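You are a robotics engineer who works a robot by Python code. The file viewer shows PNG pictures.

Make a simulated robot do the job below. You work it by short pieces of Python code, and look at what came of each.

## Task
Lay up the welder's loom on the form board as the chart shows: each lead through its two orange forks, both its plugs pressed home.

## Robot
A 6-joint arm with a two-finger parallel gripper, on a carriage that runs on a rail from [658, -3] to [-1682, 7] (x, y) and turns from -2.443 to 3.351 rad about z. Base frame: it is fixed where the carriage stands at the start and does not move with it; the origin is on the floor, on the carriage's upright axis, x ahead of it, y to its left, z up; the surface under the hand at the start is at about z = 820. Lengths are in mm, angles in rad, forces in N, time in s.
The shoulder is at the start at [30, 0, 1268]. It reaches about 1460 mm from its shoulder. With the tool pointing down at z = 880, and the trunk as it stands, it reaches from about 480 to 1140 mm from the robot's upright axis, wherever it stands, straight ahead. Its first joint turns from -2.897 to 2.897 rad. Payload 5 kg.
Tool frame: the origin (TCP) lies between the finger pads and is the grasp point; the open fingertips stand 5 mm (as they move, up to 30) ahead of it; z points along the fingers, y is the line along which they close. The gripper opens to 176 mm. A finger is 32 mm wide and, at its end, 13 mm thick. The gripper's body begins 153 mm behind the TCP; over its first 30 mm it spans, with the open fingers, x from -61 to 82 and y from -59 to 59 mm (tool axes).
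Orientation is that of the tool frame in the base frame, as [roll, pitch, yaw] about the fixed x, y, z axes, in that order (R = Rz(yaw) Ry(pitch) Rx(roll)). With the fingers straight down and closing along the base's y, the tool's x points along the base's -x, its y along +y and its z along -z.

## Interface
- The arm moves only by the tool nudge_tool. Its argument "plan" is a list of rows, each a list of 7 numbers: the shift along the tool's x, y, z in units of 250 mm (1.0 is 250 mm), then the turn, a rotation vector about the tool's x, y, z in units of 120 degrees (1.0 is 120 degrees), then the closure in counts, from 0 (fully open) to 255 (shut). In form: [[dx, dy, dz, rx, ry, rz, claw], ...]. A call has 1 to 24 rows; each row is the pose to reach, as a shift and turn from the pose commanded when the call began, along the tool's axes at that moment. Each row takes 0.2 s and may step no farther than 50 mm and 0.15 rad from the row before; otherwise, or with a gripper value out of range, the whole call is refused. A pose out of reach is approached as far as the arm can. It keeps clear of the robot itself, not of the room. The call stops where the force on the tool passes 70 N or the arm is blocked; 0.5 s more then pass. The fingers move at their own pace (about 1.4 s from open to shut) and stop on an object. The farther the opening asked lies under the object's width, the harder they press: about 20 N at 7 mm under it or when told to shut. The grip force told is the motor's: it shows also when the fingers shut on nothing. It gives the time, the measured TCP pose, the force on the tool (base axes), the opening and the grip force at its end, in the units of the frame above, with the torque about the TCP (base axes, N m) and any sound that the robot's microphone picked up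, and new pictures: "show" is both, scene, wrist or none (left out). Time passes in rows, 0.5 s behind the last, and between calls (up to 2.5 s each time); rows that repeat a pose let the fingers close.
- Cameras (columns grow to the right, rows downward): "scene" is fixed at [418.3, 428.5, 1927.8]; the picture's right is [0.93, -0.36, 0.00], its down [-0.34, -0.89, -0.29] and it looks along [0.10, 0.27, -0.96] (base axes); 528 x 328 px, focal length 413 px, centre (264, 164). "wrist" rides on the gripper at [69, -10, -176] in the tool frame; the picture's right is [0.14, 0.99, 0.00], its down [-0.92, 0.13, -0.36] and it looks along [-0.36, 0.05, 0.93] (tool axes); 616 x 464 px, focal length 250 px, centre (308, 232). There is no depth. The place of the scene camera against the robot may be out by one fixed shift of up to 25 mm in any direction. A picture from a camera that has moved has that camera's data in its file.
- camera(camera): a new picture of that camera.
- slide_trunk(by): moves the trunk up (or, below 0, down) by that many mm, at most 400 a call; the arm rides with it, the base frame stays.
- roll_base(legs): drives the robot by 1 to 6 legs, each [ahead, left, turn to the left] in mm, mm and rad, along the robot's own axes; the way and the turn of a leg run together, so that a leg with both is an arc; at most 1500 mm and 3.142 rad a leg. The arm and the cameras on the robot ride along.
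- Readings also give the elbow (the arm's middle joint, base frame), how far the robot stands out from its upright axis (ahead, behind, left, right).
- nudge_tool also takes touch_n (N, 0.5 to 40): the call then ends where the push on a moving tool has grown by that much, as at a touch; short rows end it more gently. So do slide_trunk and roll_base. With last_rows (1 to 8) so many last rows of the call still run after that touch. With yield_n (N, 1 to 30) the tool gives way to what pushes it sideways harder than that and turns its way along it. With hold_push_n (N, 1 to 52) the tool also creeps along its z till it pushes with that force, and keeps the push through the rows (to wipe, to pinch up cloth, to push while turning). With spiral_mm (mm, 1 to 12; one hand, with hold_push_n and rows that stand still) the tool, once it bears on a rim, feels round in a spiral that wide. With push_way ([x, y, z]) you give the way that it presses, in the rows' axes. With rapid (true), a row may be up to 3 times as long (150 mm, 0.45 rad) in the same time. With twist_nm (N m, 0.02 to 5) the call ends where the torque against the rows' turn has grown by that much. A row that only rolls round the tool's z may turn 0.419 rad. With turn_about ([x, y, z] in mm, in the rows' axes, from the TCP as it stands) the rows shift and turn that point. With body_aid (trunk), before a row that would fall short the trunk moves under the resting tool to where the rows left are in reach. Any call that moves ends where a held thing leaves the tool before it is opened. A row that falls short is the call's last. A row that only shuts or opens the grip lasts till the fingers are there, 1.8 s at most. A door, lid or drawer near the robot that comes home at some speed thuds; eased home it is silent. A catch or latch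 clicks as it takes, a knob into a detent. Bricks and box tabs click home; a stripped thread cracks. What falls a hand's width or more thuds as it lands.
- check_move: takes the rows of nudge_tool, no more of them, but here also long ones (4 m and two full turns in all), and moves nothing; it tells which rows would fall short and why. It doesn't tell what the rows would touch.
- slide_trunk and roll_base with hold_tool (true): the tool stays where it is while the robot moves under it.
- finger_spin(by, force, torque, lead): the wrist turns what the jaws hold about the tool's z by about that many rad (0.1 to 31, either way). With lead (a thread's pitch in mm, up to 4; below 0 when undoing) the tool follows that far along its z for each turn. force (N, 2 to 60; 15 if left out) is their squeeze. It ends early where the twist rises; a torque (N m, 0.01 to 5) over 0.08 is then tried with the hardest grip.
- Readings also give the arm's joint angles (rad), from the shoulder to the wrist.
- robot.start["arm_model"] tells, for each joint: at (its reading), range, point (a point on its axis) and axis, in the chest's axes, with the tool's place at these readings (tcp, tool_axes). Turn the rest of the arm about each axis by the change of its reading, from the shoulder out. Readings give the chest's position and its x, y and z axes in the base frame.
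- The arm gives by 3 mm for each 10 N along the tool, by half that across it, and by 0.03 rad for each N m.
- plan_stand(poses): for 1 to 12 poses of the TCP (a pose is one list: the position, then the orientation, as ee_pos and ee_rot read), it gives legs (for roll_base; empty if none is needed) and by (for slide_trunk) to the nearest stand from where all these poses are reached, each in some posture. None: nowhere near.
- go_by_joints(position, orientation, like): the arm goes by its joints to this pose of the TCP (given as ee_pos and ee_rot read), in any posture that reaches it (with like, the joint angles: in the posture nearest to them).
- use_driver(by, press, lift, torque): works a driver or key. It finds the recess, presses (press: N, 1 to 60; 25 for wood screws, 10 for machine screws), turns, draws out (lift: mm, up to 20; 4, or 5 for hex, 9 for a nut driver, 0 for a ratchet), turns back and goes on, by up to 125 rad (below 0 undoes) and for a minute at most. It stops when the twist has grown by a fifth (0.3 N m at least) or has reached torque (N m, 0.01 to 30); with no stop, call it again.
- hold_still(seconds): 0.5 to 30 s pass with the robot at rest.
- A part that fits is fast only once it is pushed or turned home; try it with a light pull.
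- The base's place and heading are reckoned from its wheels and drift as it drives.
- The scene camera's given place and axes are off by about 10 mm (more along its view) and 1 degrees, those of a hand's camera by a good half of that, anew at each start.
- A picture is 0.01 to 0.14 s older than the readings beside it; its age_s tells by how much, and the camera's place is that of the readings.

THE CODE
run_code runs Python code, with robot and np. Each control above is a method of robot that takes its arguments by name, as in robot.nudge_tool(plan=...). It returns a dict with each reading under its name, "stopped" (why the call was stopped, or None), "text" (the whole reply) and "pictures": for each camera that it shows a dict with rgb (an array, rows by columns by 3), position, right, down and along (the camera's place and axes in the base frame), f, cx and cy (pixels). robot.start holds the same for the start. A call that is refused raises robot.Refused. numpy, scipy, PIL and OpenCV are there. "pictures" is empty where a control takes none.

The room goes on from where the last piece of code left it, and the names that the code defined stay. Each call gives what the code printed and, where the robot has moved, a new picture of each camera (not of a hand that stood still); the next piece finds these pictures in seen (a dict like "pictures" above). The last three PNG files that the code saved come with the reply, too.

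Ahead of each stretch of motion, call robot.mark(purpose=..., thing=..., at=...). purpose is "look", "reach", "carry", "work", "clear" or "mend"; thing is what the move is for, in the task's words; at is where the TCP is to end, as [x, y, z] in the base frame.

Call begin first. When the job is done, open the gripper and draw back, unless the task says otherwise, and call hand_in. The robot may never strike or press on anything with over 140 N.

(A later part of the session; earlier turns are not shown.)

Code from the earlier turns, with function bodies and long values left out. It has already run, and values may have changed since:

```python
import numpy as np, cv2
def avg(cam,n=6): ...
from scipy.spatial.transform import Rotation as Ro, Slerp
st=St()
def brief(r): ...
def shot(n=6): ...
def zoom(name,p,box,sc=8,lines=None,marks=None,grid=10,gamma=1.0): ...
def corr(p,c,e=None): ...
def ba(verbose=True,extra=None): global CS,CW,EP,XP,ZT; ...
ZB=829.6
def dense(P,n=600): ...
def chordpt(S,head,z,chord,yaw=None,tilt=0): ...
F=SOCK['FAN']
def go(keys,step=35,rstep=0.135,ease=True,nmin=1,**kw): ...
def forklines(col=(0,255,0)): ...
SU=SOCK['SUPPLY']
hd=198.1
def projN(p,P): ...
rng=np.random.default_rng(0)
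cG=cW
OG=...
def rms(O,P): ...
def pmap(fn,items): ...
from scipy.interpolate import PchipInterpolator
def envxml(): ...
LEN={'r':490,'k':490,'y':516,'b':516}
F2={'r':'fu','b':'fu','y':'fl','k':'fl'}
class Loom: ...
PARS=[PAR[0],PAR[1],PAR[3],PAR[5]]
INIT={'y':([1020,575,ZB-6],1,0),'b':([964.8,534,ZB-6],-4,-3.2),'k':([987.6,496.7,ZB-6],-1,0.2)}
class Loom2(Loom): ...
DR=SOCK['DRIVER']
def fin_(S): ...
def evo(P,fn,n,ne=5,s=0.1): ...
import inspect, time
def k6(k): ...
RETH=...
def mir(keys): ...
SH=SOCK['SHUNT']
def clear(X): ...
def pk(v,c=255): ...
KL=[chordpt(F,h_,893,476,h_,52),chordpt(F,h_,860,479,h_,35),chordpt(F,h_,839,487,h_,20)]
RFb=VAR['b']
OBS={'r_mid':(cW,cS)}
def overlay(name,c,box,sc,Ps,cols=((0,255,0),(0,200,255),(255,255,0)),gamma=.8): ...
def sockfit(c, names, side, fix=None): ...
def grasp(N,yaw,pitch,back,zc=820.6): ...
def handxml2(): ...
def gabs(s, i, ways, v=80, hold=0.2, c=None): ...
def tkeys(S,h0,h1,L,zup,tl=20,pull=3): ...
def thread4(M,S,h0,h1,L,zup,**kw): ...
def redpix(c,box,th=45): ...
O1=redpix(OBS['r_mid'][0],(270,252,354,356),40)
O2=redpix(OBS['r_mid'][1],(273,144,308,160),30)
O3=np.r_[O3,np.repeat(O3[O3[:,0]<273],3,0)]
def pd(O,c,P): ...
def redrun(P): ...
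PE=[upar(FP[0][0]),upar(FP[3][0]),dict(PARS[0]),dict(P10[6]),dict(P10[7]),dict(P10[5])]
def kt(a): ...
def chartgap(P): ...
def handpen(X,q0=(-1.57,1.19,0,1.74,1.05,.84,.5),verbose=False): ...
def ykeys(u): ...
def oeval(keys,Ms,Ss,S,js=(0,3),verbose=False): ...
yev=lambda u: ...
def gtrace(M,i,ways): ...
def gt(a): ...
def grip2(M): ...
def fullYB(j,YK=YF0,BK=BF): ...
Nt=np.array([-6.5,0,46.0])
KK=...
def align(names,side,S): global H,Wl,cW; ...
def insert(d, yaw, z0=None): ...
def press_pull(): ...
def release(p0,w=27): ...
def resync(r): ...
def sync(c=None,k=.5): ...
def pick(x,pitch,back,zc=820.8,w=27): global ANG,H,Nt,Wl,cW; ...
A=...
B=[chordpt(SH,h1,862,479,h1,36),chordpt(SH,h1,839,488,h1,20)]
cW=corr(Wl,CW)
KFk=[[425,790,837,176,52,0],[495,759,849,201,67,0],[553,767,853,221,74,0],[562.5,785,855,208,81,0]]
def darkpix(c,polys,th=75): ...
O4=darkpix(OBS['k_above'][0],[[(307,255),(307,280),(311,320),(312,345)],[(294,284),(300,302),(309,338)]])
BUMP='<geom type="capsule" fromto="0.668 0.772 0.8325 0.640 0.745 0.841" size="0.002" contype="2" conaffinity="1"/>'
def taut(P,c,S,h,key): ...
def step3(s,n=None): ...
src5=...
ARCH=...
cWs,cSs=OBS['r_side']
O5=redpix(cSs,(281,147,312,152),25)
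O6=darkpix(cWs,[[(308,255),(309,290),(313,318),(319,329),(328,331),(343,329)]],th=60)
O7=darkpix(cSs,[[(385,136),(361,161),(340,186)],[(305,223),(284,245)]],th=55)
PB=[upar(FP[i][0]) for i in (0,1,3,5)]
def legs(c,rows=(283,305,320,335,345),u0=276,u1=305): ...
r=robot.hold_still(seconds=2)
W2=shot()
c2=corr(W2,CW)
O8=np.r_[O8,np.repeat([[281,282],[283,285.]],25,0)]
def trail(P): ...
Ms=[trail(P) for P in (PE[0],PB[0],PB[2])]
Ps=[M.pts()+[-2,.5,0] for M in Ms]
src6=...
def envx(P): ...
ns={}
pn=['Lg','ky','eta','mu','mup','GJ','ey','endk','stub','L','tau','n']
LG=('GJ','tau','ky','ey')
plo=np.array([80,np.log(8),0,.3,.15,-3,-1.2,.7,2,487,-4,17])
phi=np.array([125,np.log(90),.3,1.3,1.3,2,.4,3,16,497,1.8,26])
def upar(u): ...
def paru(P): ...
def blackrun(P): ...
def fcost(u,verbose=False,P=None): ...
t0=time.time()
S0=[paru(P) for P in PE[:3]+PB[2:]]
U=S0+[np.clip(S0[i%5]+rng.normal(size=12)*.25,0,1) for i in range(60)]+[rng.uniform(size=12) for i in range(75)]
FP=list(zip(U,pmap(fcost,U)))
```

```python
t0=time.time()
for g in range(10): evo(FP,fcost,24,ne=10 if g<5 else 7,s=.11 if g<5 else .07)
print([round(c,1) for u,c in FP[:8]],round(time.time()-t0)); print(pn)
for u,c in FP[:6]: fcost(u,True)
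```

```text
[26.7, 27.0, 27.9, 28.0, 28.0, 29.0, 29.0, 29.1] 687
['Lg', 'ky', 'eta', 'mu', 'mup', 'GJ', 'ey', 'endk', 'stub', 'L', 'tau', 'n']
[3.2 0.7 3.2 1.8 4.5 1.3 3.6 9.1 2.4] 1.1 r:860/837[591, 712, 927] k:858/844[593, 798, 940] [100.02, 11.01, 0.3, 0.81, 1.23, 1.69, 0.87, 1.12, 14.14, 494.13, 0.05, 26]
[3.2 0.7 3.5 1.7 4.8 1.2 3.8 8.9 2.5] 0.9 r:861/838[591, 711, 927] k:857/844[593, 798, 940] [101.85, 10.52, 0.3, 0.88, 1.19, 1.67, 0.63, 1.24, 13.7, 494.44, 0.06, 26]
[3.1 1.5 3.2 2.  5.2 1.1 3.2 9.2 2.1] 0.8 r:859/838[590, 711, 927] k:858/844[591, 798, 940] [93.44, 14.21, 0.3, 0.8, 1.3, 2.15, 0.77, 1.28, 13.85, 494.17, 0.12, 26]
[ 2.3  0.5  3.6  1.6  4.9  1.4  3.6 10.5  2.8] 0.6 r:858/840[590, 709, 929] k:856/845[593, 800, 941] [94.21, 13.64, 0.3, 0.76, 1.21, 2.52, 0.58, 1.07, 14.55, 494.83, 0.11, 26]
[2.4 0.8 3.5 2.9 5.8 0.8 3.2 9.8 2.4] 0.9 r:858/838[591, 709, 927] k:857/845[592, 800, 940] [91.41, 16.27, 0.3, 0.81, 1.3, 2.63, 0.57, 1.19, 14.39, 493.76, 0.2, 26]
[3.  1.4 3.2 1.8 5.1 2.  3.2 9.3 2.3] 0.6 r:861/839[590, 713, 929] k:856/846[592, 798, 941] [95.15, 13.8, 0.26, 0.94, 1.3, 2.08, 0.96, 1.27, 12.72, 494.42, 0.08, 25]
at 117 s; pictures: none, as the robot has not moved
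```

```python
PC=[upar(FP[i][0]) for i in (0,3,2)]
PCe=dict(PC[0],eta=.45,ky=9.,Lg=108.,mup=.7)   # more elastic and more slippery than any fit
PK=[PC[0],PC[1],PCe,PB[2],PE[0]]; MKr=[];SKr=[]
for P in PK:
    M,_=blackrun(P); MKr.append(M); SKr.append(M.state()); print(M.all(),round(pd(O8,c2,M.pts()+[1.1,1,0]),1))
def kman(keys,js=(0,2,4),verbose=False):
    cs=[]
    for j in js:
        M=MKr[j]; M.restore(SKr[j]); Z=M.move(1,([[561,786,855,180,90]]+keys if keys else [])+fin_(DR),v=80,settle=.4); X=M.X; a=M.all(); z1=M.z('f1'); py=M.peak()[1]
        n=M.N['k']; M.d.xfrc_applied[M.ID['k'][n-2],0]=.08; M.wait(.4); M.d.xfrc_applied[:]=0; M.wait(.4)
        cs.append(min(100,max(Z[:,1].max()-860,0)+(z1-840)*.5+(M.z('f1')-840)+.3*max(815-M.peak()[1],0)+max(M.z('fl')-862,0)))
        if verbose: print('   ',Z[:,:2].max(0).round(),a,'|',M.all())
    return float(np.mean(cs)+(2*max(4-clear(X[:-45]),0) if keys else 0))
print(kman([],range(5),True))
for k in ([[590,785,858,180,75]],[[560,765,858,250,50]],[[585,770,860,240,55]],[[575,790,858,140,60],[565,775,856,230,65]],[[560,770,858,290,60]]): print(k); print(kman(k,(0,2,4),True))
```

```text
k:858/844[593, 798, 940] 4.5
k:856/845[593, 800, 941] 4.9
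k:860/851[594, 796, 938] 3.7
k:857/846[596, 802, 940] 7.0
k:861/843[597, 813, 928] 18.2
    [858. 844.] k:857/844[587, 799, 933] | k:857/845[587, 799, 933]
    [856. 845.] k:856/845[586, 802, 934] | k:856/845[587, 802, 934]
    [860. 852.] k:860/852[588, 797, 931] | k:860/853[588, 796, 931]
    [857. 846.] k:857/846[589, 802, 934] | k:857/846[589, 802, 934]
    [861. 843.] k:861/843[592, 813, 923] | k:861/843[592, 813, 923]
12.999437823504575
[[590, 785, 858, 180, 75]]
    [858. 845.] k:857/844[587, 796, 934] | k:857/844[587, 796, 934]
    [860. 856.] k:859/856[587, 794, 933] | k:859/856[587, 794, 933]
    [861. 844.] k:861/843[592, 814, 923] | k:861/843[592, 813, 923]
21.326701433887038
[[560, 765, 858, 250, 50]]
    [858. 851.] k:854/849[587, 801, 933] | k:854/850[605, 800, 933]
    [862. 866.] k:860/864[606, 794, 933] | k:860/865[606, 794, 933]
    [861. 845.] k:861/843[593, 814, 922] | k:861/843[592, 814, 922]
30.11303542938965
[[585, 770, 860, 240, 55]]
    [858. 848.] k:853/846[604, 799, 935] | k:853/847[604, 799, 935]
    [860. 864.] k:858/861[605, 795, 933] | k:858/861[605, 795, 933]
    [861. 845.] k:861/842[593, 816, 920] | k:861/842[593, 816, 921]
26.189283956044957
[[575, 790, 858, 140, 60], [565, 775, 856, 230, 65]]
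    [859. 920.] k:855/878[604, 783, 940] | k:854/878[604, 783, 940]
    [863. 920.] k:860/879[606, 787, 935] | k:860/880[606, 787, 935]
    [862. 844.] k:861/843[593, 815, 922] | k:861/843[593, 814, 922]
74.0603614767553
[[560, 770, 858, 290, 60]]
    [865. 847.] k:856/847[599, 789, 935] | k:856/848[599, 789, 936]
    [874. 865.] k:859/865[601, 783, 935] | k:859/866[602, 784, 935]
    [862. 844.] k:861/843[591, 812, 923] | k:861/843[591, 812, 924]
31.468169778951903
at 117 s; pictures: none, as the robot has not moved
```

```python
klo=np.array([[500,755,852,120,45,-30]]*2,float).ravel(); khi=np.array([[610,830,880,280,110,30]]*2,float).ravel()
def kkeys(u): return (klo+np.clip(u,0,1)*(khi-klo)).reshape(2,6).round().tolist()
kev=lambda u:kman(kkeys(u),(0,2))
t0=time.time(); print(kman([],(0,2))); u0=(np.array([[561,786,856,180,90,0]]*2,float).ravel()-klo)/(khi-klo)
U=[]
for i in range(110):
    u=rng.uniform(size=12) if i%2 else np.clip(u0+rng.normal(size=12)*.25,0,1)
    if i%3==0: u[6:]=(u[:6]+u0[6:])/2
    U.append(u)
KP=list(zip(U,pmap(kev,U)))
for g in range(4): evo(KP,kev,20,ne=6,s=.1)
for u,c in KP[:5]: print(round(c,1),kkeys(u))
kman(kkeys(KP[0][0]),range(5),True); print(time.time()-t0)
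```

```text
18.06153395705826
15.3 [[593.0, 779.0, 852.0, 230.0, 100.0, 14.0], [610.0, 800.0, 853.0, 185.0, 45.0, 1.0]]
15.6 [[607.0, 770.0, 852.0, 230.0, 85.0, 3.0], [607.0, 789.0, 858.0, 175.0, 46.0, 15.0]]
15.7 [[592.0, 777.0, 852.0, 219.0, 85.0, 10.0], [610.0, 793.0, 858.0, 165.0, 45.0, 3.0]]
16.0 [[600.0, 764.0, 854.0, 244.0, 99.0, 7.0], [608.0, 800.0, 854.0, 151.0, 45.0, 8.0]]
16.0 [[580.0, 763.0, 852.0, 235.0, 93.0, 11.0], [610.0, 798.0, 856.0, 175.0, 45.0, 1.0]]
    [858. 846.] k:854/842[586, 795, 935] | k:854/842[586, 795, 935]
    [856. 846.] k:852/842[603, 797, 935] | k:853/842[603, 797, 935]
    [860. 853.] k:860/842[587, 791, 933] | k:861/842[587, 791, 933]
    [857. 847.] k:854/844[586, 795, 939] | k:854/842[587, 795, 939]
    [869. 846.] k:869/842[593, 819, 918] | k:869/842[593, 818, 918]
234.34336376190186
at 117 s; pictures: none, as the robot has not moved
```

```python
for k in ([[600,792,856,180,50]],[[608,795,855,180,45]],[[590,783,854,190,80],[608,797,855,180,46]],[[595,785,854,180,85],[608,797,855,175,46],[580,792,855,178,68]]):
    print(k,round(kman(k,range(5),True),1))
```

```text
[858. 844.] k:856/843[586, 794, 936] | k:856/843[586, 794, 935]
    [856. 847.] k:854/843[604, 796, 936] | k:854/843[604, 796, 936]
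    [860. 853.] k:860/846[588, 793, 933] | k:860/846[588, 793, 933]
    [857. 854.] k:854/850[588, 798, 940] | k:854/849[588, 798, 939]
    [862. 844.] k:862/842[593, 816, 920] | k:862/842[593, 816, 921]
[[600, 792, 856, 180, 50]] 18.0
    [858. 844.] k:855/842[585, 792, 936] | k:855/842[586, 792, 936]
    [856. 845.] k:853/843[603, 794, 937] | k:853/843[604, 795, 937]
    [860. 852.] k:860/842[588, 791, 933] | k:860/843[588, 791, 933]
    [857. 850.] k:854/844[588, 795, 940] | k:854/844[588, 796, 940]
    [867. 844.] k:867/842[593, 818, 919] | k:867/842[593, 818, 919]
[[608, 795, 855, 180, 45]] 16.3
    [858. 844.] k:855/842[586, 794, 936] | k:855/842[586, 794, 936]
    [856. 845.] k:853/842[604, 795, 936] | k:853/842[604, 796, 936]
    [860. 852.] k:860/842[588, 792, 933] | k:860/843[588, 792, 933]
    [857. 850.] k:854/845[588, 796, 940] | k:854/845[588, 796, 939]
    [867. 844.] k:867/842[593, 818, 919] | k:867/842[593, 818, 919]
[[590, 783, 854, 190, 80], [608, 797, 855, 180, 46]] 16.0
    [858. 844.] k:857/842[584, 792, 936] | k:856/842[584, 791, 936]
    [856. 845.] k:853/843[584, 796, 937] | k:854/843[584, 796, 937]
    [860. 852.] k:860/843[588, 791, 933] | k:861/843[589, 791, 933]
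    [857. 847.] k:855/843[589, 796, 939] | k:856/843[589, 796, 939]
    [866. 844.] k:865/842[593, 818, 919] | k:866/842[593, 817, 920]
[[595, 785, 854, 180, 85], [608, 797, 855, 175, 46], [580, 792, 855, 178, 68]] 15.9
at 117 s; pictures: none, as the robot has not moved
```

```python
robot.mark(purpose='work',thing='black lead, bend it down into its first orange fork',at=pk([608,797,855,180,46])[0].round().tolist())
c_=st.p+st.R@Nt
r=go([pk(k) for k in [[c_[0]+1,c_[1],853,180,90],[588,786,856,180,79],[608,797,856,180,46]]],step=22)
Wl=shot(); cW=corr(Wl,CW); OBS['k_push']=(cW,corr(avg('scene'),CS)); zoom('c.png',cW,(220,220,360,370),6,gamma=.7,lines=forklines())
robot.mark(purpose='carry',thing="black lead's left plug to the DRIVER socket",at=pk([*DR,850,180,90])[0].round().tolist())
r=go([pk(k) for k in [[582,792,857,180,68],[562.8,786.8,852,180,90]]],step=22)
d=align(['SENSE','DRIVER','RELAY'],-1,DR); zoom('b.png',cW,(255,245,335,365),7,gamma=.7,lines=forklines())
```

```text
t 118.8 pos [619.4, 796.8, 902.7] F [-0.6, -0.3, 0.1] T [0.03, 0.0, -0.01] w 15.9 gf 19.1 stop None
   > joints allow a turn about the tool's z of: [2.094, -3.84]
   err [ 1.  -0.2 -0.3] [-0.2   0.17  0.03] q [-1.477, 1.054, 0.0, 1.705, 0.654, 0.506, 0.871]
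t 120.8 pos [539.6, 786.0, 892.2] F [-0.3, 0.1, -0.5] T [0.02, 0.01, 0.01] w 15.9 gf 19.8 stop None
   > joints allow a turn about the tool's z of: [0.349, -5.411]
   err [ 2.  -0.8 -0.8] [ 0.18 -0.18  0.  ] q [-1.883, 1.112, 0.0, 1.634, -0.75, 0.691, 2.531]
held [-4.  49.  26.6  0. ]
nose [565.3 788.6 850.2] cmd [562.8 786.8 852. ] sock (array([ 1.32,  2.19, 11.41, 12.99]), np.float64(-13.9)) socket-nose [-2.6 -0.7]
at 121 s; pictures: scene, wrist, c.png, a.png, b.png
```

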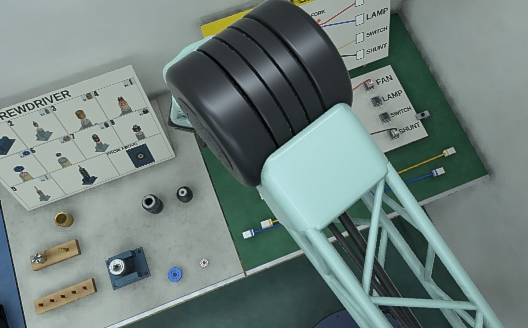

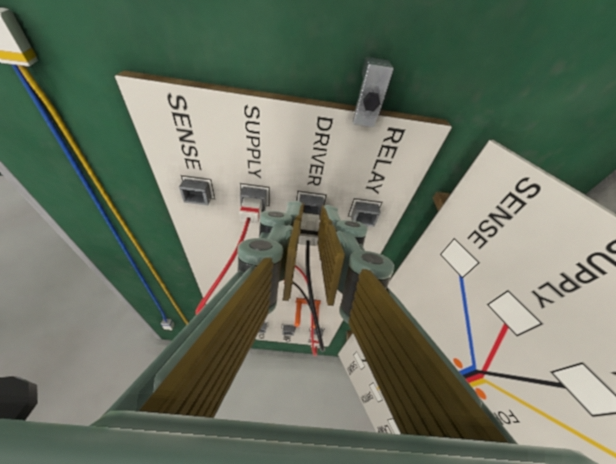

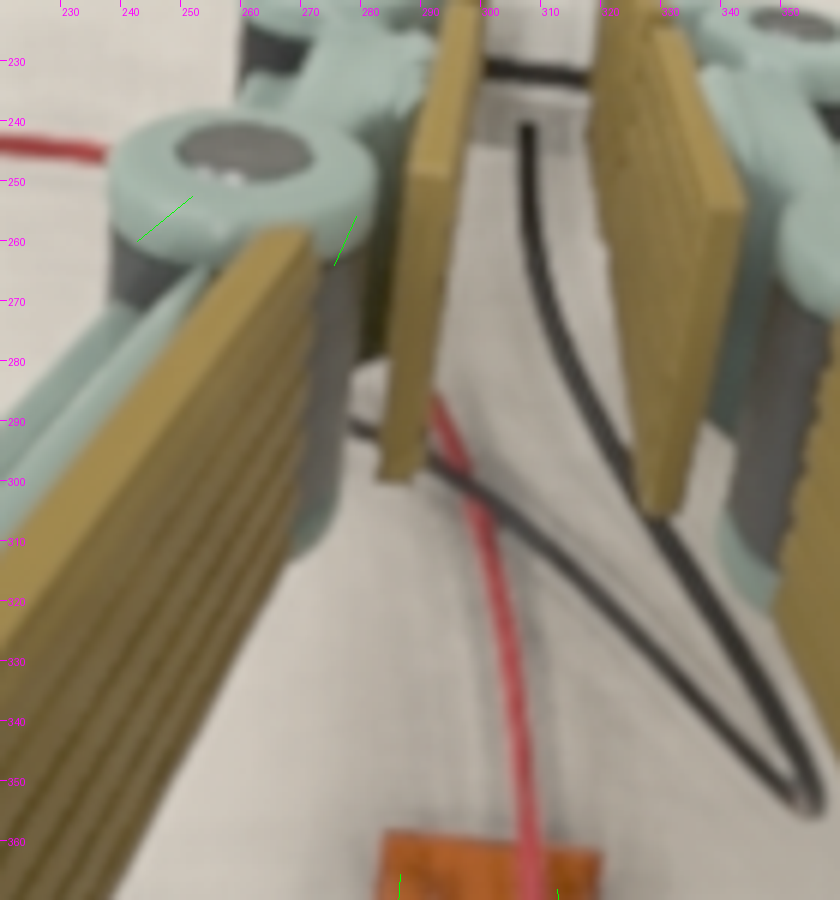

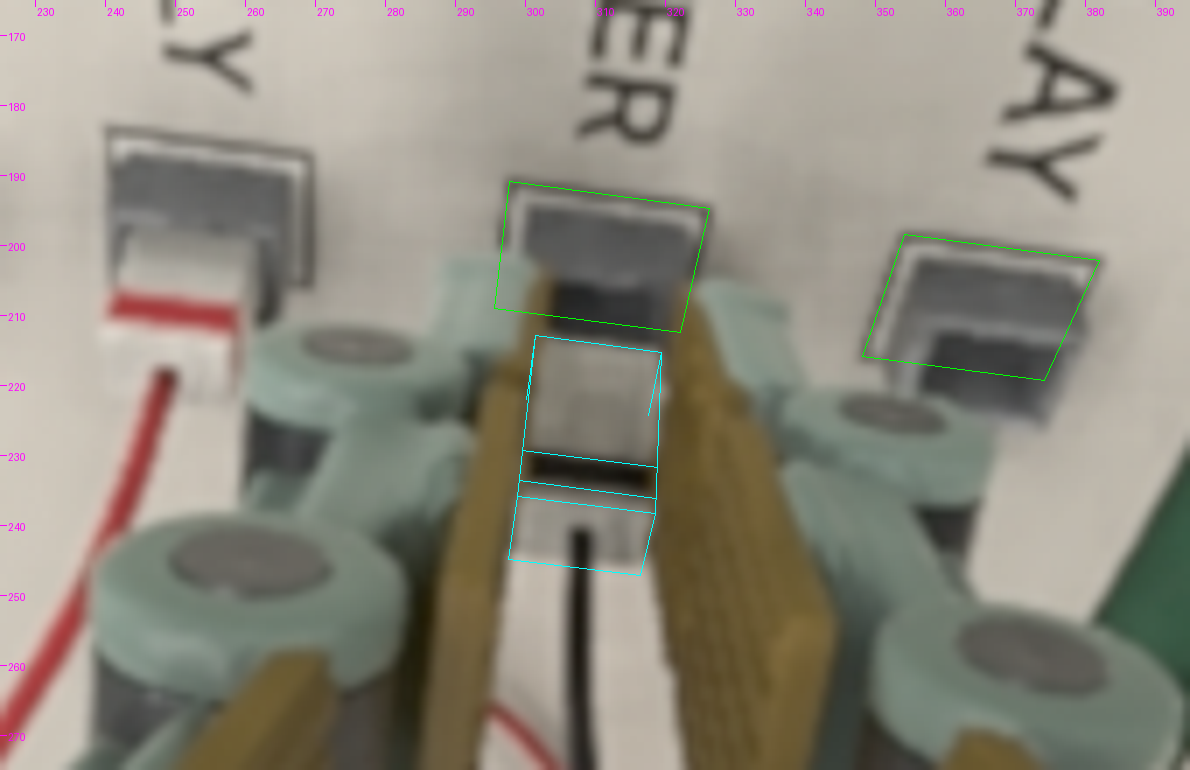

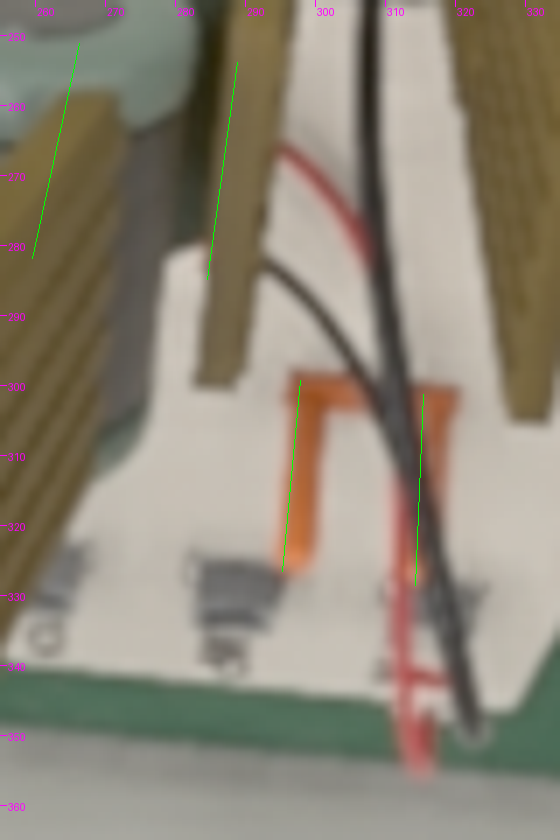

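```python
OBS['k_back']=(cW,None); cP,cPs=OBS['k_push']; Ps=[];Qs=[]
for j in (0,2,4):
    M=MKr[j]; M.restore(SKr[j]); M.move(1,[[561.5,786,853,180,90],[588,786,856,180,79],[608,797,856,180,46]],v=80,settle=.7); Ps.append(M.pts()+[1.1,1,0]); a=M.cross(650.7)
    M.move(1,[[582,792,857,180,68],[564,786.5,851,180,90]],v=80,settle=.7); Qs.append(M.pts()+[1.3,2.2,0]); print(a,M.cross(650.7),M.all())
overlay('a.png',cP,(230,230,365,370),6,Ps,gamma=.7); overlay('b.png',cW,(255,245,335,365),7,Qs,gamma=.7); zoom('c.png',cPs,(255,70,415,180),6,lines=forklines())
```

```text
[[753.0, 842.0], [781.0, 871.0], [808.0, 910.0]] [[754.0, 842.0]] k:855/842[601, 790, 948]
[[753.0, 844.0], [779.0, 878.0], [810.0, 922.0]] [[756.0, 846.0]] k:860/846[601, 789, 946]
[[756.0, 842.0], [812.0, 833.0], [806.0, 894.0]] [[760.0, 842.0]] k:868/842[584, 808, 929]
at 121 s; pictures: a.png, b.png, c.png
```

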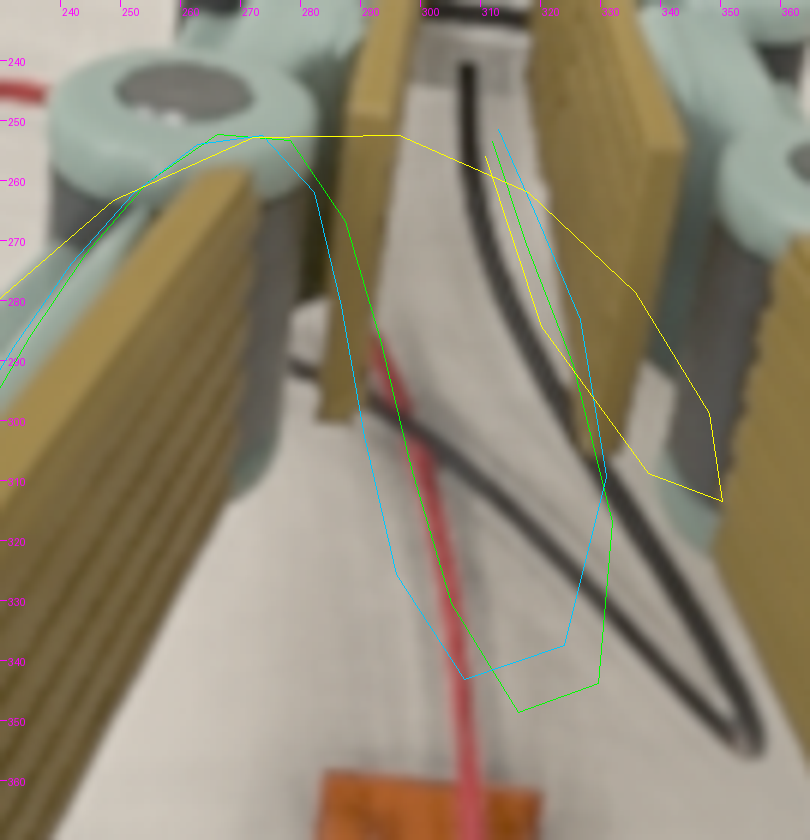

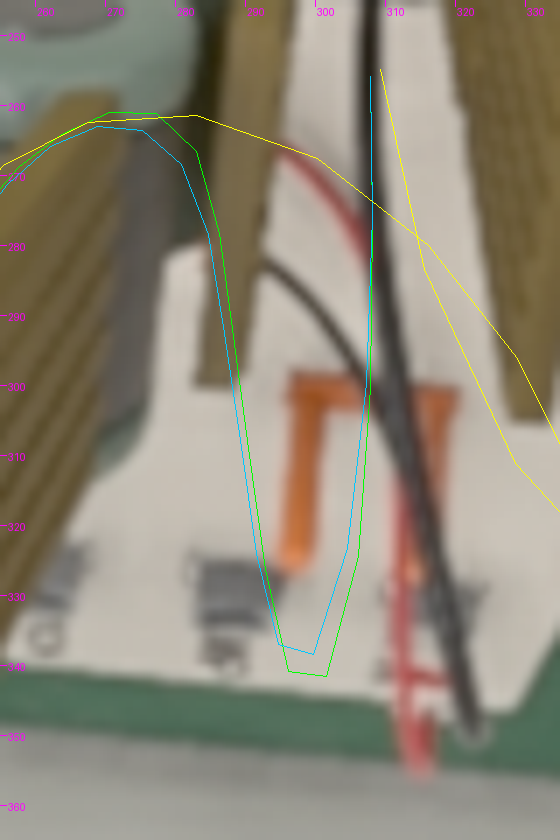

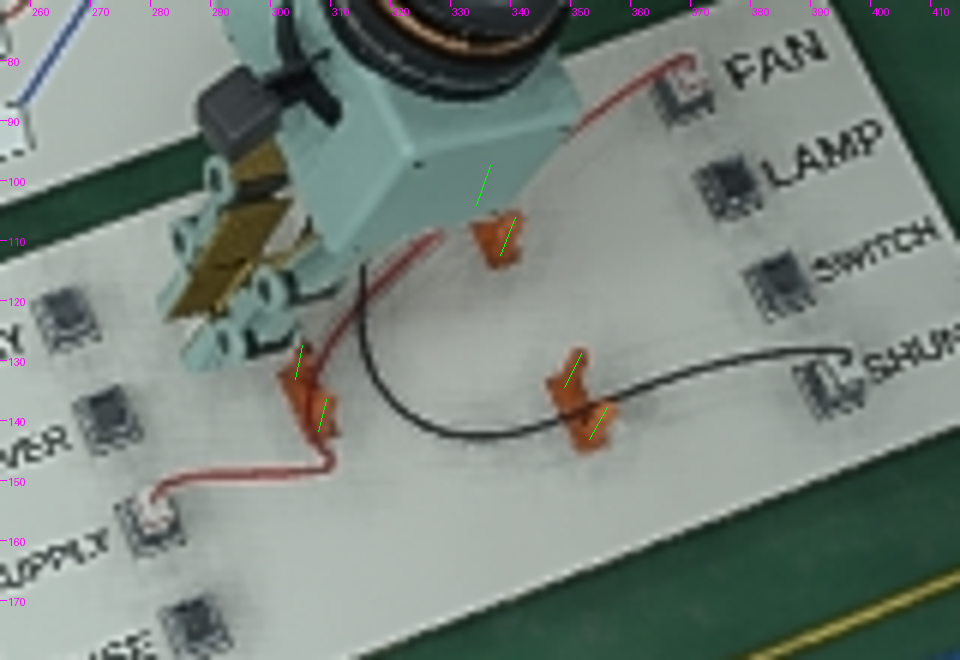

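```python
O9=darkpix(cP,[[(308,255),(310,270),(320,293)],[(333,312),(354,348)],[(300,303),(325,325),(351,350)]],th=80); O9=np.r_[O9,np.repeat([[280,291.5]],30,0)]
O10=darkpix(cPs,[[(315,117),(316,129),(323,138),(335,142),(344,141)],[(358,136),(375,130),(386,128)]],th=110)
cB=OBS['k_back'][0]; O11=darkpix(cB,[[(307,255),(308,275)],[(294,283),(303,292),(308,301)],[(316,320),(322,348)]],th=80); O11=np.r_[O11,np.repeat([[294,282.5],[300,288]],20,0)]
print(len(O9),len(O10),len(O11))
pn=['Lg','ky','eta','mu','mup','GJ','ey','endk','stub','L','tau','n']; LG=('GJ','tau','ky','ey','mu','mup')
plo=np.array([75,np.log(6),0,np.log(.1),np.log(.05),-3,-1.2,.7,2,487,-4,17]); phi=np.array([130,np.log(90),.5,.3,.3,1.5,.4,3,16,497,1.5,26])
def blackfull(P):
    P=dict(P,extra=BUMP); M=trail(P); out=[M.pts().copy()]; M.move(0,[[881.6,677.3,831,0,90]],v=25,settle=.5); M.grabB(); M.move(1,A,v=150,settle=.5); M.move(1,B,v=80,settle=.6); T=M.T()
    M.move(1,KFk+[[563.5,786,850,180,90]],v=80,settle=.6); out.append(M.pts().copy()); a=M.z('f1'); M.move(1,[[560.5,785.8,842,180,90]],v=12,settle=1.); out.append(M.pts().copy()); b=M.z('f1')
    M.move(1,[[561.5,786,853,180,90],[588,786,856,180,79],[608,796,856,180,46]],v=70,settle=.6); out.append(M.pts().copy())
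    M.move(1,[[582,792,857,180,68],[564,786.5,851,180,90]],v=70,settle=.6); out.append(M.pts().copy()); return M,out,(round(T,1),round(a),round(b))
def fcost(u,verbose=False,P=None):
    P=P or upar(u); M,o,inf=blackfull(P); o2=[1.1,1,0]
    e=np.array([pd(O6,cWs,o[0]+[-2,.5,0]),pd(O7,cSs,o[0]),pd(O4,OBS['k_above'][0],o[1]+o2),pd(O8,c2,o[2]+o2),pd(O9,cP,o[3]+o2),pd(O10,cPs,o[3]),pd(O11,cB,o[4]+[1.3,2.2,0])])
    if verbose: print(np.round(e,1),inf,M.cross(650.7),[round(P[k],2) for k in pn if k in P])
    return float(np.minimum(e,20)@[.8,1,1,1,.7,1.5,.7]+0.3*abs(np.log(inf[0]/2.2+.02)))
t0=time.time(); S0=[paru(P) for P in (PC[0],PE[0],PCe)]
U=[rng.uniform(size=12) for i in range(200)]+S0
FP=list(zip(U,pmap(fcost,U))); print([round(c,1) for u,c in FP[-3:]]); FP.sort(key=lambda x:x[1]); print(pn,time.time()-t0)
for u,c in FP[:8]: print(round(c,1),end=' '); fcost(u,True)
```

```text
621 151 299
[43.9, 75.0, 30.8]
['Lg', 'ky', 'eta', 'mu', 'mup', 'GJ', 'ey', 'endk', 'stub', 'L', 'tau', 'n'] 469.42515444755554
28.3 [4.9 2.  4.7 3.7 7.7 1.1 9.4] (5.8, 855, 857) [[768.0, 878.0]] [105.25, 9.93, 0.31, 1.0, 0.92, 1.81, 0.37, 2.34, 7.99, 487.68, 0.46, 24]
30.8 [4.6 2.3 5.7 4.7 8.4 1.6 8.7] (2.7, 866, 870) [[781.0, 908.0]] [108.0, 9.0, 0.45, 0.81, 0.7, 1.69, 0.87, 1.12, 14.14, 494.13, 0.05, 26]
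33.4 [5.8 1.5 3.1 6.7 9.1 4.6 6. ] (2.6, 920, 920) [[799.0, 905.0]] [84.87, 22.79, 0.45, 0.68, 0.35, 2.45, 0.86, 2.1, 10.25, 492.09, 0.65, 25]
33.4 [3.7 1.5 6.3 5.3 8.1 3.2 9.4] (6.5, 920, 920) [[786.0, 907.0]] [105.08, 8.48, 0.44, 1.28, 0.07, 1.69, 0.31, 2.38, 11.4, 489.53, 0.27, 19]
33.7 [ 2.6  5.2  6.1  5.1  8.7  1.1 10.3] (5.9, 866, 862) [[768.0, 884.0]] [128.08, 7.63, 0.21, 0.17, 0.34, 1.09, 0.66, 2.59, 8.17, 489.95, 0.15, 24]
33.8 [ 6.4  1.3  4.6  4.9 10.   3.5  8.1] (2.6, 857, 857) [[802.0, 884.0]] [83.74, 17.31, 0.38, 0.92, 0.05, 0.39, 1.49, 1.73, 14.94, 494.02, 0.35, 18]
35.7 [11.6  2.6  4.9  3.7  9.2  2.   7.4] (0.4, 851, 850) [[760.0, 864.0]] [86.53, 10.31, 0.26, 0.4, 0.06, 2.69, 0.56, 2.07, 6.45, 491.74, 0.22, 21]
37.6 [ 5.8  1.4  3.9  4.7 11.4  7.3  5.2] (0.3, 844, 847) [[761.0, 847.0]] [86.82, 18.54, 0.18, 0.97, 0.54, 2.62, 0.34, 2.07, 8.62, 496.69, 3.68, 24]
at 121 s; pictures: none, as the robot has not moved
```

```python
t0=time.time()
for g in range(12): evo(FP,fcost,24,ne=10 if g<6 else 7,s=.11 if g<6 else .07)
print([round(c,1) for u,c in FP[:8]],round(time.time()-t0)); print(pn)
for u,c in FP[:6]: fcost(u,True)
```

```text
[15.6, 17.0, 17.5, 18.6, 19.1, 19.2, 19.4, 19.4] 712
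['Lg', 'ky', 'eta', 'mu', 'mup', 'GJ', 'ey', 'endk', 'stub', 'L', 'tau', 'n']
[3.1 1.  1.5 1.7 5.2 2.1 3. ] (1.7, 849, 858) [[794.0, 888.0]] [95.59, 19.5, 0.0, 1.15, 0.41, 1.11, 0.3, 2.82, 15.8, 496.2, 1.2, 19]
[3.3 1.  3.8 2.9 2.9 1.3 3.6] (1.6, 853, 854) [[796.0, 891.0]] [94.08, 19.83, 0.11, 1.35, 0.34, 1.2, 0.35, 2.38, 16.0, 496.96, 1.34, 20]
[4.4 1.1 1.4 4.5 1.9 1.4 5.1] (1.8, 920, 920) [[789.0, 894.0]] [94.72, 15.91, 0.07, 1.3, 0.56, 1.78, 0.3, 2.81, 16.0, 497.0, 1.1, 19]
[4.  1.  2.2 5.4 2.  1.3 4.8] (1.9, 920, 920) [[791.0, 895.0]] [95.02, 17.17, 0.04, 1.35, 0.58, 1.62, 0.3, 2.94, 15.8, 496.56, 1.04, 19]
[5.3 1.6 1.6 2.9 3.5 1.4 6.1] (2.4, 920, 920) [[784.0, 894.0]] [95.44, 14.03, 0.13, 1.01, 0.39, 2.0, 0.3, 2.59, 15.45, 495.63, 0.97, 19]
[3.1 1.  1.9 5.8 2.3 1.6 5.7] (2.2, 920, 920) [[793.0, 898.0]] [92.65, 12.78, 0.12, 1.17, 0.39, 1.49, 0.44, 2.63, 13.45, 496.57, 3.11, 22]
at 121 s; pictures: none, as the robot has not moved
```

```python
def move7(s,e,keys,v=110,settle=.4,dur=None):
    K=np.array([k6(s.cur[s.c,e])]+[k6(k) for k in keys]); T=np.r_[0,np.cumsum([max(np.linalg.norm((b-a)[:3])/v,np.linalg.norm((b-a)[3:])/(v*.31),.05) for a,b in zip(K[:-1],K[1:])])]
    if dur: T*=dur/T[-1]
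    X=PchipInterpolator(T,K)(np.linspace(0,T[-1],max(2,int(T[-1]*200)))); Q=Ro.from_euler('ZXY',X[:,[3,5,4]],degrees=True).as_quat()[:,[3,0,1,2]]; i=s.ix(e); Z=[]; hh=e==1; s.X=X; s.dur=T[-1]
    for j,(x,q) in enumerate(zip(X,Q)):
        s.d.mocap_pos[i]=x[:3]/1e3; s.d.mocap_quat[i]=q
        if hh: s.d.mocap_pos[-2]=x[:3]/1e3; s.d.mocap_quat[-2]=q
        s.step()
        if j%20==0: Z.append((s.z(F2[s.c]),s.z('f1'),s.T()))
    if hh and K[-1][2]==831 and K[-1][4]==90: s.d.mocap_pos[-2]=[0,0,3]
    s.cur[s.c,e]=K[-1]; s.wait(settle); Z.append((s.z(F2[s.c]),s.z('f1'),s.T())); s.Z=np.array(Z); return s.Z
Loom.move=move7
AK=[np.array(k) for k in A]; BK_=[np.array(k) for k in B]
def blackfull(P,prev=None):
    LEN['k']=P['L']; M=Loom2(['k'],dict(P,extra=BUMP)) if prev is None else Loom2(prev.cols+['k'],P,prev); M.lay(*INIT['k'])
    M.move(0,[[*k[:3],k[3]-360,k[4]] for k in KK[:-1]+[[881,677,858,360,90]]],dur=3.3,settle=.4); out=[M.pts().copy()]; M.move(0,[[881.6,677.3,831,0,90]],dur=1.5,settle=2.5); M.grabB(); M.move(1,AK,dur=3.1,settle=.8); M.move(1,BK_,dur=1.1,settle=.9); T=M.T()
    M.move(1,KFk+[[563.5,786,850,180,90]],dur=3.4,settle=.5); out.append(M.pts().copy()); a=M.z('f1'); M.move(1,[[560.5,785.8,842,180,90]],dur=.8,settle=2.8); out.append(M.pts().copy()); b=M.z('f1')
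    M.move(1,[[561.5,786,853,180,90],[588,786,856,180,79],[608,796,856,180,46]],dur=1.4,settle=.5); out.append(M.pts().copy())
    M.move(1,[[582,792,857,180,68],[564,786.5,851,180,90]],dur=1.4,settle=.5); out.append(M.pts().copy()); return M,out,(round(T,1),round(a),round(b))
Pold=[upar(u) for u,c in FP[:10]]
pn=['Lg','ky','eta','mu','mup','GJ','ey','endk','stub','L','tau','n']; LG=('GJ','tau','ky','ey','mu','mup','endk')
plo=np.array([80,np.log(6),0,np.log(.3),np.log(.15),-1,-2,-.3,8,490,-1.5,15]); phi=np.array([115,np.log(40),.3,.5,0,1.2,.3,1.6,24,502,2,25])
t0=time.time(); U=[paru(P) for P in Pold]; U+=[np.clip(U[i%4]+rng.normal(size=12)*.12,0,1) for i in range(40)]; FP=list(zip(U,pmap(fcost,U)))
for g in range(8): evo(FP,fcost,24,ne=8,s=.08)
print([round(c,1) for u,c in FP[:8]],round(time.time()-t0)); print(pn)
for u,c in FP[:6]: fcost(u,True)
```

```text
[15.9, 17.6, 17.6, 18.0, 18.0, 18.6, 18.8, 18.8] 521
['Lg', 'ky', 'eta', 'mu', 'mup', 'GJ', 'ey', 'endk', 'stub', 'L', 'tau', 'n']
[2.8 0.9 2.4 3.8 3.6 1.5 2.4] (1.5, 847, 850) [[802.0, 902.0]] [101.68, 21.55, 0.0, 1.03, 0.44, 1.12, 0.27, 2.62, 15.98, 496.18, 1.27, 20]
[3.7 0.9 1.3 1.8 6.1 2.6 3.3] (1.3, 848, 854) [[787.0, 877.0]] [95.59, 19.5, 0.0, 1.15, 0.41, 1.11, 0.3, 2.82, 15.8, 496.2, 1.2, 19]
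[4.3 1.  1.3 2.9 2.9 1.8 5.8] (2.9, 920, 920) [[790.0, 898.0]] [95.64, 13.93, 0.01, 1.21, 0.43, 1.52, 0.27, 2.59, 17.76, 496.62, 2.38, 20]
[4.4 1.4 1.5 3.  2.5 1.5 6.7] (2.3, 920, 920) [[783.0, 888.0]] [98.73, 13.6, 0.1, 1.07, 0.37, 1.55, 0.33, 2.87, 14.92, 495.97, 1.1, 19]
[3.2 1.1 1.7 3.9 2.7 2.2 5.1] (2.0, 920, 920) [[796.0, 902.0]] [97.38, 19.72, 0.0, 1.08, 0.42, 1.12, 0.42, 2.96, 16.09, 496.46, 0.8, 18]
[3.3 1.5 1.7 3.3 2.4 1.6 7.5] (2.7, 920, 920) [[786.0, 896.0]] [98.25, 14.18, 0.08, 1.01, 0.46, 1.67, 0.3, 2.86, 15.66, 496.19, 1.83, 19]
at 121 s; pictures: none, as the robot has not moved
```

```python
def redfull(P):
    LEN['r']=P['L']; M=Loom2(['r'],P); M.lay([1030,643,ZB-6],7.8,3.9)
    M.move(0,[[1025,645,870,7.8,4],[985,690,960,6,25],[925,780,1000,2,58],[888,836,930,0,86],[882,839,868,0,90],[881.6,839.3,831,0,90]],dur=5,settle=2); M.grabB()
    M.move(1,[[506,599,825,202,9],chordpt(F,211.5,865,438,203,12),chordpt(F,211,920,455,205,22),chordpt(F,209.2,985,461,204,35),chordpt(F,203.5,995,462,201,58),chordpt(F,197.5,985,462,197.5,75)],dur=4)
    M.move(1,[chordpt(F,hd,930,469,hd,45),chordpt(F,hd,875,475,hd,22),chordpt(F,hd,840,478,hd,12),chordpt(F,hd,840,489,hd,12)],dur=3,settle=1.5)
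    M.move(1,[chordpt(F,hd,842,464,hd,12),chordpt(F,hd,850,468,hd-2,45),chordpt(F,hd,864,464,hd-6,85)],dur=2.5,settle=.8); M.move(1,[[462,702,846,190,88],[492,711,848,187,90],[530,724,849,183,90],[*SU,851,180,90]],dur=2,settle=1)
    g=M.cross(650.7); eG=rms(OG,projN(cG,dense(M.pts())))
    M.move(1,RETH[:3],dur=1.6,settle=.9); M.move(1,KL,dur=1.4,settle=.7); T=M.T(); M.move(1,RFb[:2],dur=1.8,settle=.7); P1=M.pts().copy(); M.move(1,RFb[2:]+[[*SU,850,180,90]],dur=2,settle=.6); M.move(1,[[*SU,831,180,90]],dur=2,settle=3); P2=M.pts().copy()
    o=np.array([.8,1.5,0]); e=np.array([eG,pd(O1,OBS['r_mid'][0],P1+o),pd(O2,OBS['r_mid'][1],P1),pd(O3,OBS['r_done'][0],P2+o),pd(O5,cSs,P2),np.sqrt((np.linalg.norm(ARCH[:,None]-dense(P2)[None],axis=2).min(1)**2).mean())])
    return M,e,(g,round(T,1))
def rv(u): M,e,i=redfull(upar(u)); return f'{e.round(1)} {i} {M.all()}'
print(*pmap(rv,[u for u,c in FP[:6]]),sep='\n')
```

```text
[6.4 2.4 0.7 2.6 0.6 2.3] ([[697.0, 915.0]], 0.7) r:860/840[596, 707, 925]
[10.   2.4  0.6  2.3  0.7  4.8] ([[754.0, 848.0]], 0.7) r:856/838[598, 706, 927]
[10.2  3.1  0.9  2.1  1.   7.5] ([[753.0, 849.0]], 1.4) r:852/840[595, 711, 928]
[10.8  3.9  1.7  2.4  1.7  4.2] ([[754.0, 850.0]], 1.2) r:859/838[596, 712, 929]
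[6.1 4.5 2.  2.3 1.8 4.2] ([[699.0, 905.0]], 0.9) r:860/844[597, 712, 930]
[12.   4.5  1.9  2.5  2.4  4.8] ([[753.0, 859.0]], 1.5) r:860/839[596, 714, 929]
at 121 s; pictures: none, as the robot has not moved
```

```python
def jcost(u,verbose=False):
    c=fcost(u,verbose); M,e,i=redfull(upar(u))
    if verbose: print('      ',e.round(1),i,M.all())
    return c+float(np.minimum(e,12)@[.6,1,1.5,1.2,1.5,.6])
t0=time.time(); U=[u for u,c in FP[:8]]; U+=[np.clip(U[0 if i%2 else 4]+rng.normal(size=12)*.07,0,1) for i in range(24)]; JP=list(zip(U,pmap(jcost,U)))
for g in range(5): evo(JP,jcost,20,ne=6,s=.06)
print([round(c,1) for u,c in JP[:8]],round(time.time()-t0)); print(pn)
for u,c in JP[:4]: jcost(u,True)
```

```text
[28.5, 29.3, 33.6, 34.9, 35.8, 35.9, 36.0, 36.0] 855
['Lg', 'ky', 'eta', 'mu', 'mup', 'GJ', 'ey', 'endk', 'stub', 'L', 'tau', 'n']
[2.8 0.9 2.4 3.8 3.6 1.5 2.4] (1.5, 847, 850) [[802.0, 902.0]] [101.68, 21.55, 0.0, 1.03, 0.44, 1.12, 0.27, 2.62, 15.98, 496.18, 1.27, 20]
       [6.4 2.4 0.7 2.6 0.6 2.3] ([[697.0, 915.0]], 0.7) r:860/840[596, 707, 925]
[3.4 1.5 2.9 4.2 2.5 1.1 3.4] (1.9, 847, 850) [[821.0, 910.0]] [103.46, 24.26, 0.0, 0.83, 0.44, 1.04, 0.26, 2.75, 16.29, 496.09, 1.13, 20]
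       [1.9 3.1 1.2 2.9 0.8 2.6] ([[687.0, 910.0]], 0.8) r:864/840[595, 707, 924]
[3.7 0.9 1.3 1.8 6.1 2.6 3.3] (1.3, 848, 854) [[787.0, 877.0]] [95.59, 19.5, 0.0, 1.15, 0.41, 1.11, 0.3, 2.82, 15.8, 496.2, 1.2, 19]
       [10.   2.4  0.6  2.3  0.7  4.8] ([[754.0, 848.0]], 0.7) r:856/838[598, 706, 927]
[3.6 1.  3.4 2.1 4.8 1.8 2.8] (2.0, 856, 858) [[796.0, 888.0]] [92.74, 20.14, 0.0, 1.13, 0.32, 1.06, 0.33, 2.69, 15.18, 495.25, 1.69, 21]
       [11.5  2.7  0.8  2.4  1.   4.1] ([[753.0, 853.0]], 0.7) r:857/837[592, 709, 924]
at 121 s; pictures: none, as the robot has not moved
```

```python
PDs=[upar(JP[i][0]) for i in range(4)]; PDs.append(dict(PDs[1],Lg=108.,mup=.3,ky=27.))
def mkstate(P):
    R_=redfull(P)[0]; M,o,inf=blackfull(P,R_); return M,inf
MD=[];SD=[];t0=time.time()
for P in PDs:
    M,inf=mkstate(P); M.wait(1); MD.append(M); SD.append(M.state()); print(inf,M.cross(650.7),M.all(),round(pd(O11,cB,M.pts()+[1.3,2.2,0]),1))
KRE=[[512,800,868,173,88],chordpt(SH,161.9,918,468,165,75),chordpt(SH,161.7,908,476,163,60)]
SD1=[]
for M,s in zip(MD,SD):
    M.restore(s); M.move(1,KRE,dur=1.7,settle=.8); a=M.line(); M.move(1,BK_,dur=1.1,settle=.7); print(a,M.line(),M.all()); SD1.append(M.state())
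print(time.time()-t0)
```

```text
(1.5, 846, 850) [[798.0, 898.0]] r:860/840[595, 708, 927] k:854/920[598, 801, 949] 3.4
(1.9, 847, 920) [[822.0, 911.0]] r:859/841[594, 708, 927] k:852/920[605, 808, 942] 3.8
(1.3, 845, 851) [[752.0, 848.0]] r:856/838[598, 707, 928] k:854/848[600, 790, 954] 10.2
(2.0, 856, 858) [[796.0, 886.0]] r:857/838[592, 709, 925] k:856/920[599, 802, 944] 2.7
(2.8, 920, 920) [[661.0, 971.0]] r:920/920[606, 710, 919] k:920/920[611, 701, 976] 29.6
[[707.0, 883.0]][[749.0, 887.0]] T0.2 [[708.0, 865.0]][[751.0, 848.0]] T1.1 r:860/839[595, 708, 926] k:865/848[631, 758, 847]
[[706.0, 887.0]][[747.0, 890.0]] T0.2 [[708.0, 867.0]][[751.0, 850.0]] T1.2 r:860/840[594, 708, 926] k:867/850[631, 758, 848]
[[707.0, 881.0]][[748.0, 885.0]] T0.3 [[709.0, 864.0]][[751.0, 849.0]] T1.6 r:856/838[598, 707, 929] k:864/849[503, 803, 849]
[[707.0, 882.0]][[748.0, 884.0]] T0.2 [[709.0, 865.0]][[751.0, 849.0]] T1.4 r:857/838[592, 709, 925] k:865/849[642, 754, 848]
[[707.0, 899.0]][[748.0, 903.0]] T0.2 [[709.0, 873.0]][[751.0, 855.0]] T2.0 r:920/920[606, 710, 919] k:873/855[631, 758, 853]
99.81540966033936
at 121 s; pictures: none, as the robot has not moved
```

```python
def caps(P): return ''.join(f'<geom type="capsule" fromto="{a[0]/1e3} {a[1]/1e3} {a[2]/1e3} {b[0]/1e3} {b[1]/1e3} {b[2]/1e3}" size="0.002" contype="2" conaffinity="1"/>' for a,b in zip(P[:-1],P[1:]))
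def plugbox(S): return f'<geom type="box" pos="{S[0]/1e3} {S[1]/1e3} 0.845" size="0.006 0.0083 0.014" contype="2" conaffinity="1"/><geom type="capsule" fromto="{S[0]/1e3} {S[1]/1e3} 0.859 {S[0]/1e3} {S[1]/1e3} 0.875" size="0.002" contype="2" conaffinity="1"/>'
MD[0].restore(SD[0]); REDS=MD[0].pts('r').copy(); BUMP=caps(REDS[6:])+plugbox(SU)
PDs[4]=dict(PDs[1],Lg=104.,mup=.33,ky=25.); PDs.append(dict(PDs[0],GJ=.6,tau=.8))
MQ=[];SQ=[]
for P in PDs:
    M,o,inf=blackfull(P); M.wait(1); a=M.cross(650.7); M.move(1,[KRE[0],chordpt(SH,161.3,918,468,165,75),chordpt(SH,161.2,908,476,163,60)],dur=1.7,settle=.8); M.move(1,BK_,dur=1.1,settle=.7); print(a,M.line()); MQ.append(M); SQ.append(M.state())
def near(M,x,y,c=None): P=M.pts(c); return M.ID[c or M.c][np.linalg.norm(P[:,:2]-[x,y],axis=1).argmin()]
def pushes(M,c,tests):
    s0=M.state(); out=[]
    for where,f in tests:
        M.restore(s0); P=M.pts(c); b=near(M,655,758,c) if where=='f1' else M.ID[c][11+P[11:,2].argmax()]
        M.d.xfrc_applied[b,:3]=f; M.wait(.4); M.d.xfrc_applied[:]=0; M.wait(.3); out.append(M.z('f1',c))
    M.restore(s0); return np.array(out)
TK=[('f1',[0,0,.07]),('top',[0,-.03,0]),('top',[.05,0,0])]
def keval(keys,hold=0,js=(0,3,4),verbose=False):
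    cs=[]
    for j in js:
        M=MQ[j]; M.restore(SQ[j]); Z=M.move(1,keys,v=110,settle=hold); X=M.X; Z=np.r_[Z,M.move(1,[[*DR,850,180,90]],v=110,settle=.5)]; X=np.r_[X,M.X]; Z=np.r_[Z,M.move(1,[[*DR,831,180,90]],dur=1,settle=1.)]; z1=Z[:,1].max()
        if z1>880: cs+=[100]*(len(js)-len(cs)); break
        t=pushes(M,'k',TK); pk_=M.peak()
        cs.append(max(z1-854,0)+(M.z('f1')-842)+.25*(np.minimum(t,900)-842).sum()+.2*max(812-pk_[1],0)+max(min(Z[-1,0],885)-865,0)+3*max(Z[3:,2].max()-2.5,0))
        if verbose: print('   ',j,Z[:,:2].max(0).round(),M.all(),t.round(),round(cs[-1]))
    return float(np.mean(cs)*.5+.5*max(cs))+2*max(4-clear(X),0)
t0=time.time()
for k in (KFk,[[425,790,837,176,52,0]]+mir(RFb)[1:]): print(keval(k,0,range(6),True))
print(time.time()-t0)
```

```text
[[803.0, 904.0]] [[708.0, 865.0]][[751.0, 848.0]] T0.9
[[822.0, 911.0]] [[708.0, 867.0]][[751.0, 850.0]] T1.1
[[785.0, 872.0]] [[708.0, 864.0]][[751.0, 848.0]] T1.2
[[794.0, 886.0]] [[709.0, 865.0]][[751.0, 849.0]] T1.4
[[826.0, 914.0]] [[708.0, 868.0]][[751.0, 850.0]] T1.1
[[661.0, 857.0]] [[703.0, 867.0]][[738.0, 856.0]] T1.0
    0 [868. 852.] k:855/852[581, 800, 937] [920. 920. 854.] 44
    1 [871. 850.] k:858/850[583, 800, 935] [920. 920. 851.] 42
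    2 [865. 849.] k:852/849[585, 798, 940] [920. 853. 849.] 29
    3 [866. 849.] k:853/847[603, 802, 934] [920. 920. 847.] 38
    4 [873. 850.] k:860/847[587, 802, 932] [920. 920. 848.] 37
87.9467104869985
    0 [868. 853.] k:855/853[580, 799, 937] [920. 920. 855.] 46
    1 [871. 850.] k:859/849[584, 800, 935] [920. 920. 850.] 41
    2 [865. 849.] k:852/849[585, 797, 940] [920. 853. 849.] 29
    3 [866. 849.] k:853/848[603, 802, 935] [920. 920. 848.] 38
    4 [873. 850.] k:860/847[587, 802, 932] [920. 920. 847.] 37
86.77922139997871
21.571431398391724
at 121 s; pictures: none, as the robot has not moved
```

```python
for j in (0,1,3): M=MD[j]; M.restore(SD[j]); print('red',pushes(M,'r',[('f1',[0,0,.07]),('top',[0,.03,0]),('top',[.05,0,0])]).round())
klo=np.array([[400,740,833,120,20,-35],[460,700,846,110,25,-40],[515,740,850,110,25,-40],[530,755,852,120,35,-35],[0,0,0,0,0,0]],float).ravel()[:25]
khi=np.array([[440,880,860,250,70,35],[530,880,875,280,95,40],[600,875,885,300,105,40],[615,865,880,280,110,35],[2.5,0,0,0,0,0]],float).ravel()[:25]
def kkeys(u): v=klo+np.clip(u,0,1)*(khi-klo); return v[:24].reshape(4,6).round().tolist(),round(v[24],1)
def pathX(start,keys):
    K=np.array([k6(start)]+[k6(k) for k in keys]); T=np.r_[0,np.cumsum([max(np.linalg.norm((b-a)[:3])/110,np.linalg.norm((b-a)[3:])/34,.05) for a,b in zip(K[:-1],K[1:])])]
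    return PchipInterpolator(T,K)(np.linspace(0,T[-1],300)),T[-1]
def kev(u,js=(0,3)):
    k,h=kkeys(u); X,T=pathX(BK_[-1],k+[[*DR,850,180,90]]); c=2*max(4-clear(X),0)
    if c>25: return 120+c
    c=handpen(X)
    if c>15: return 120+c
    return keval(k,h,js)+c+.6*(T+h)
def kU(keys,h): return np.clip((np.r_[np.array([k6(k) for k in keys]).ravel(),h]-klo)/(khi-klo),0,1)
sd=[kU(KFk,1),kU([[425,790,837,176,52],[490,745,849,210,55],[550,762,853,245,55],[562,775,855,245,60]],1.5),kU([[425,850,840,150,45],[490,860,850,140,60],[550,840,853,140,70],[575,800,855,150,80]],1)]
t0=time.time(); U=sd+[np.clip(sd[i%3]+rng.normal(size=25)*.2,0,1) for i in range(150)]+[rng.uniform(size=25) for i in range(150)]
KP=list(zip(U,pmap(kev,U))); print([round(c) for u,c in KP[:3]]); KP.sort(key=lambda x:x[1]); print([round(c) for u,c in KP[:40]],time.time()-t0)
for u,c in KP[:5]: print(round(c),kkeys(u))
```

```text
red [920. 842. 840.]
red [920. 843. 841.]
red [920. 840. 838.]
[60, 59, 103]
[42, 45, 48, 53, 59, 60, 64, 65, 67, 69, 70, 70, 74, 75, 76, 78, 100, 100, 103, 104, 105, 105, 105, 106, 106, 106, 107, 107, 109, 109, 110, 110, 110, 111, 111, 111, 112, 112, 112, 112] 168.12955260276794
42 ([[431.0, 755.0, 848.0, 189.0, 32.0, 7.0], [485.0, 817.0, 862.0, 192.0, 37.0, -20.0], [568.0, 804.0, 878.0, 220.0, 39.0, -24.0], [614.0, 860.0, 872.0, 201.0, 57.0, 4.0]], np.float64(1.2))
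45 ([[425.0, 756.0, 839.0, 151.0, 63.0, -2.0], [460.0, 747.0, 849.0, 167.0, 63.0, 8.0], [566.0, 764.0, 862.0, 300.0, 63.0, -2.0], [558.0, 780.0, 861.0, 259.0, 45.0, 7.0]], np.float64(1.7))
48 ([[416.0, 755.0, 834.0, 177.0, 53.0, 13.0], [530.0, 742.0, 846.0, 181.0, 63.0, 20.0], [562.0, 777.0, 868.0, 237.0, 65.0, 3.0], [569.0, 790.0, 860.0, 223.0, 75.0, 17.0]], np.float64(1.7))
53 ([[423.0, 859.0, 858.0, 187.0, 44.0, -21.0], [530.0, 701.0, 848.0, 211.0, 74.0, 35.0], [556.0, 751.0, 852.0, 139.0, 65.0, 25.0], [602.0, 821.0, 867.0, 205.0, 66.0, -11.0]], np.float64(1.1))
59 ([[425.0, 790.0, 837.0, 176.0, 52.0, 0.0], [490.0, 745.0, 849.0, 210.0, 55.0, 0.0], [550.0, 762.0, 853.0, 245.0, 55.0, 0.0], [562.0, 775.0, 855.0, 245.0, 60.0, 0.0]], np.float64(1.5))
at 121 s; pictures: none, as the robot has not moved
```

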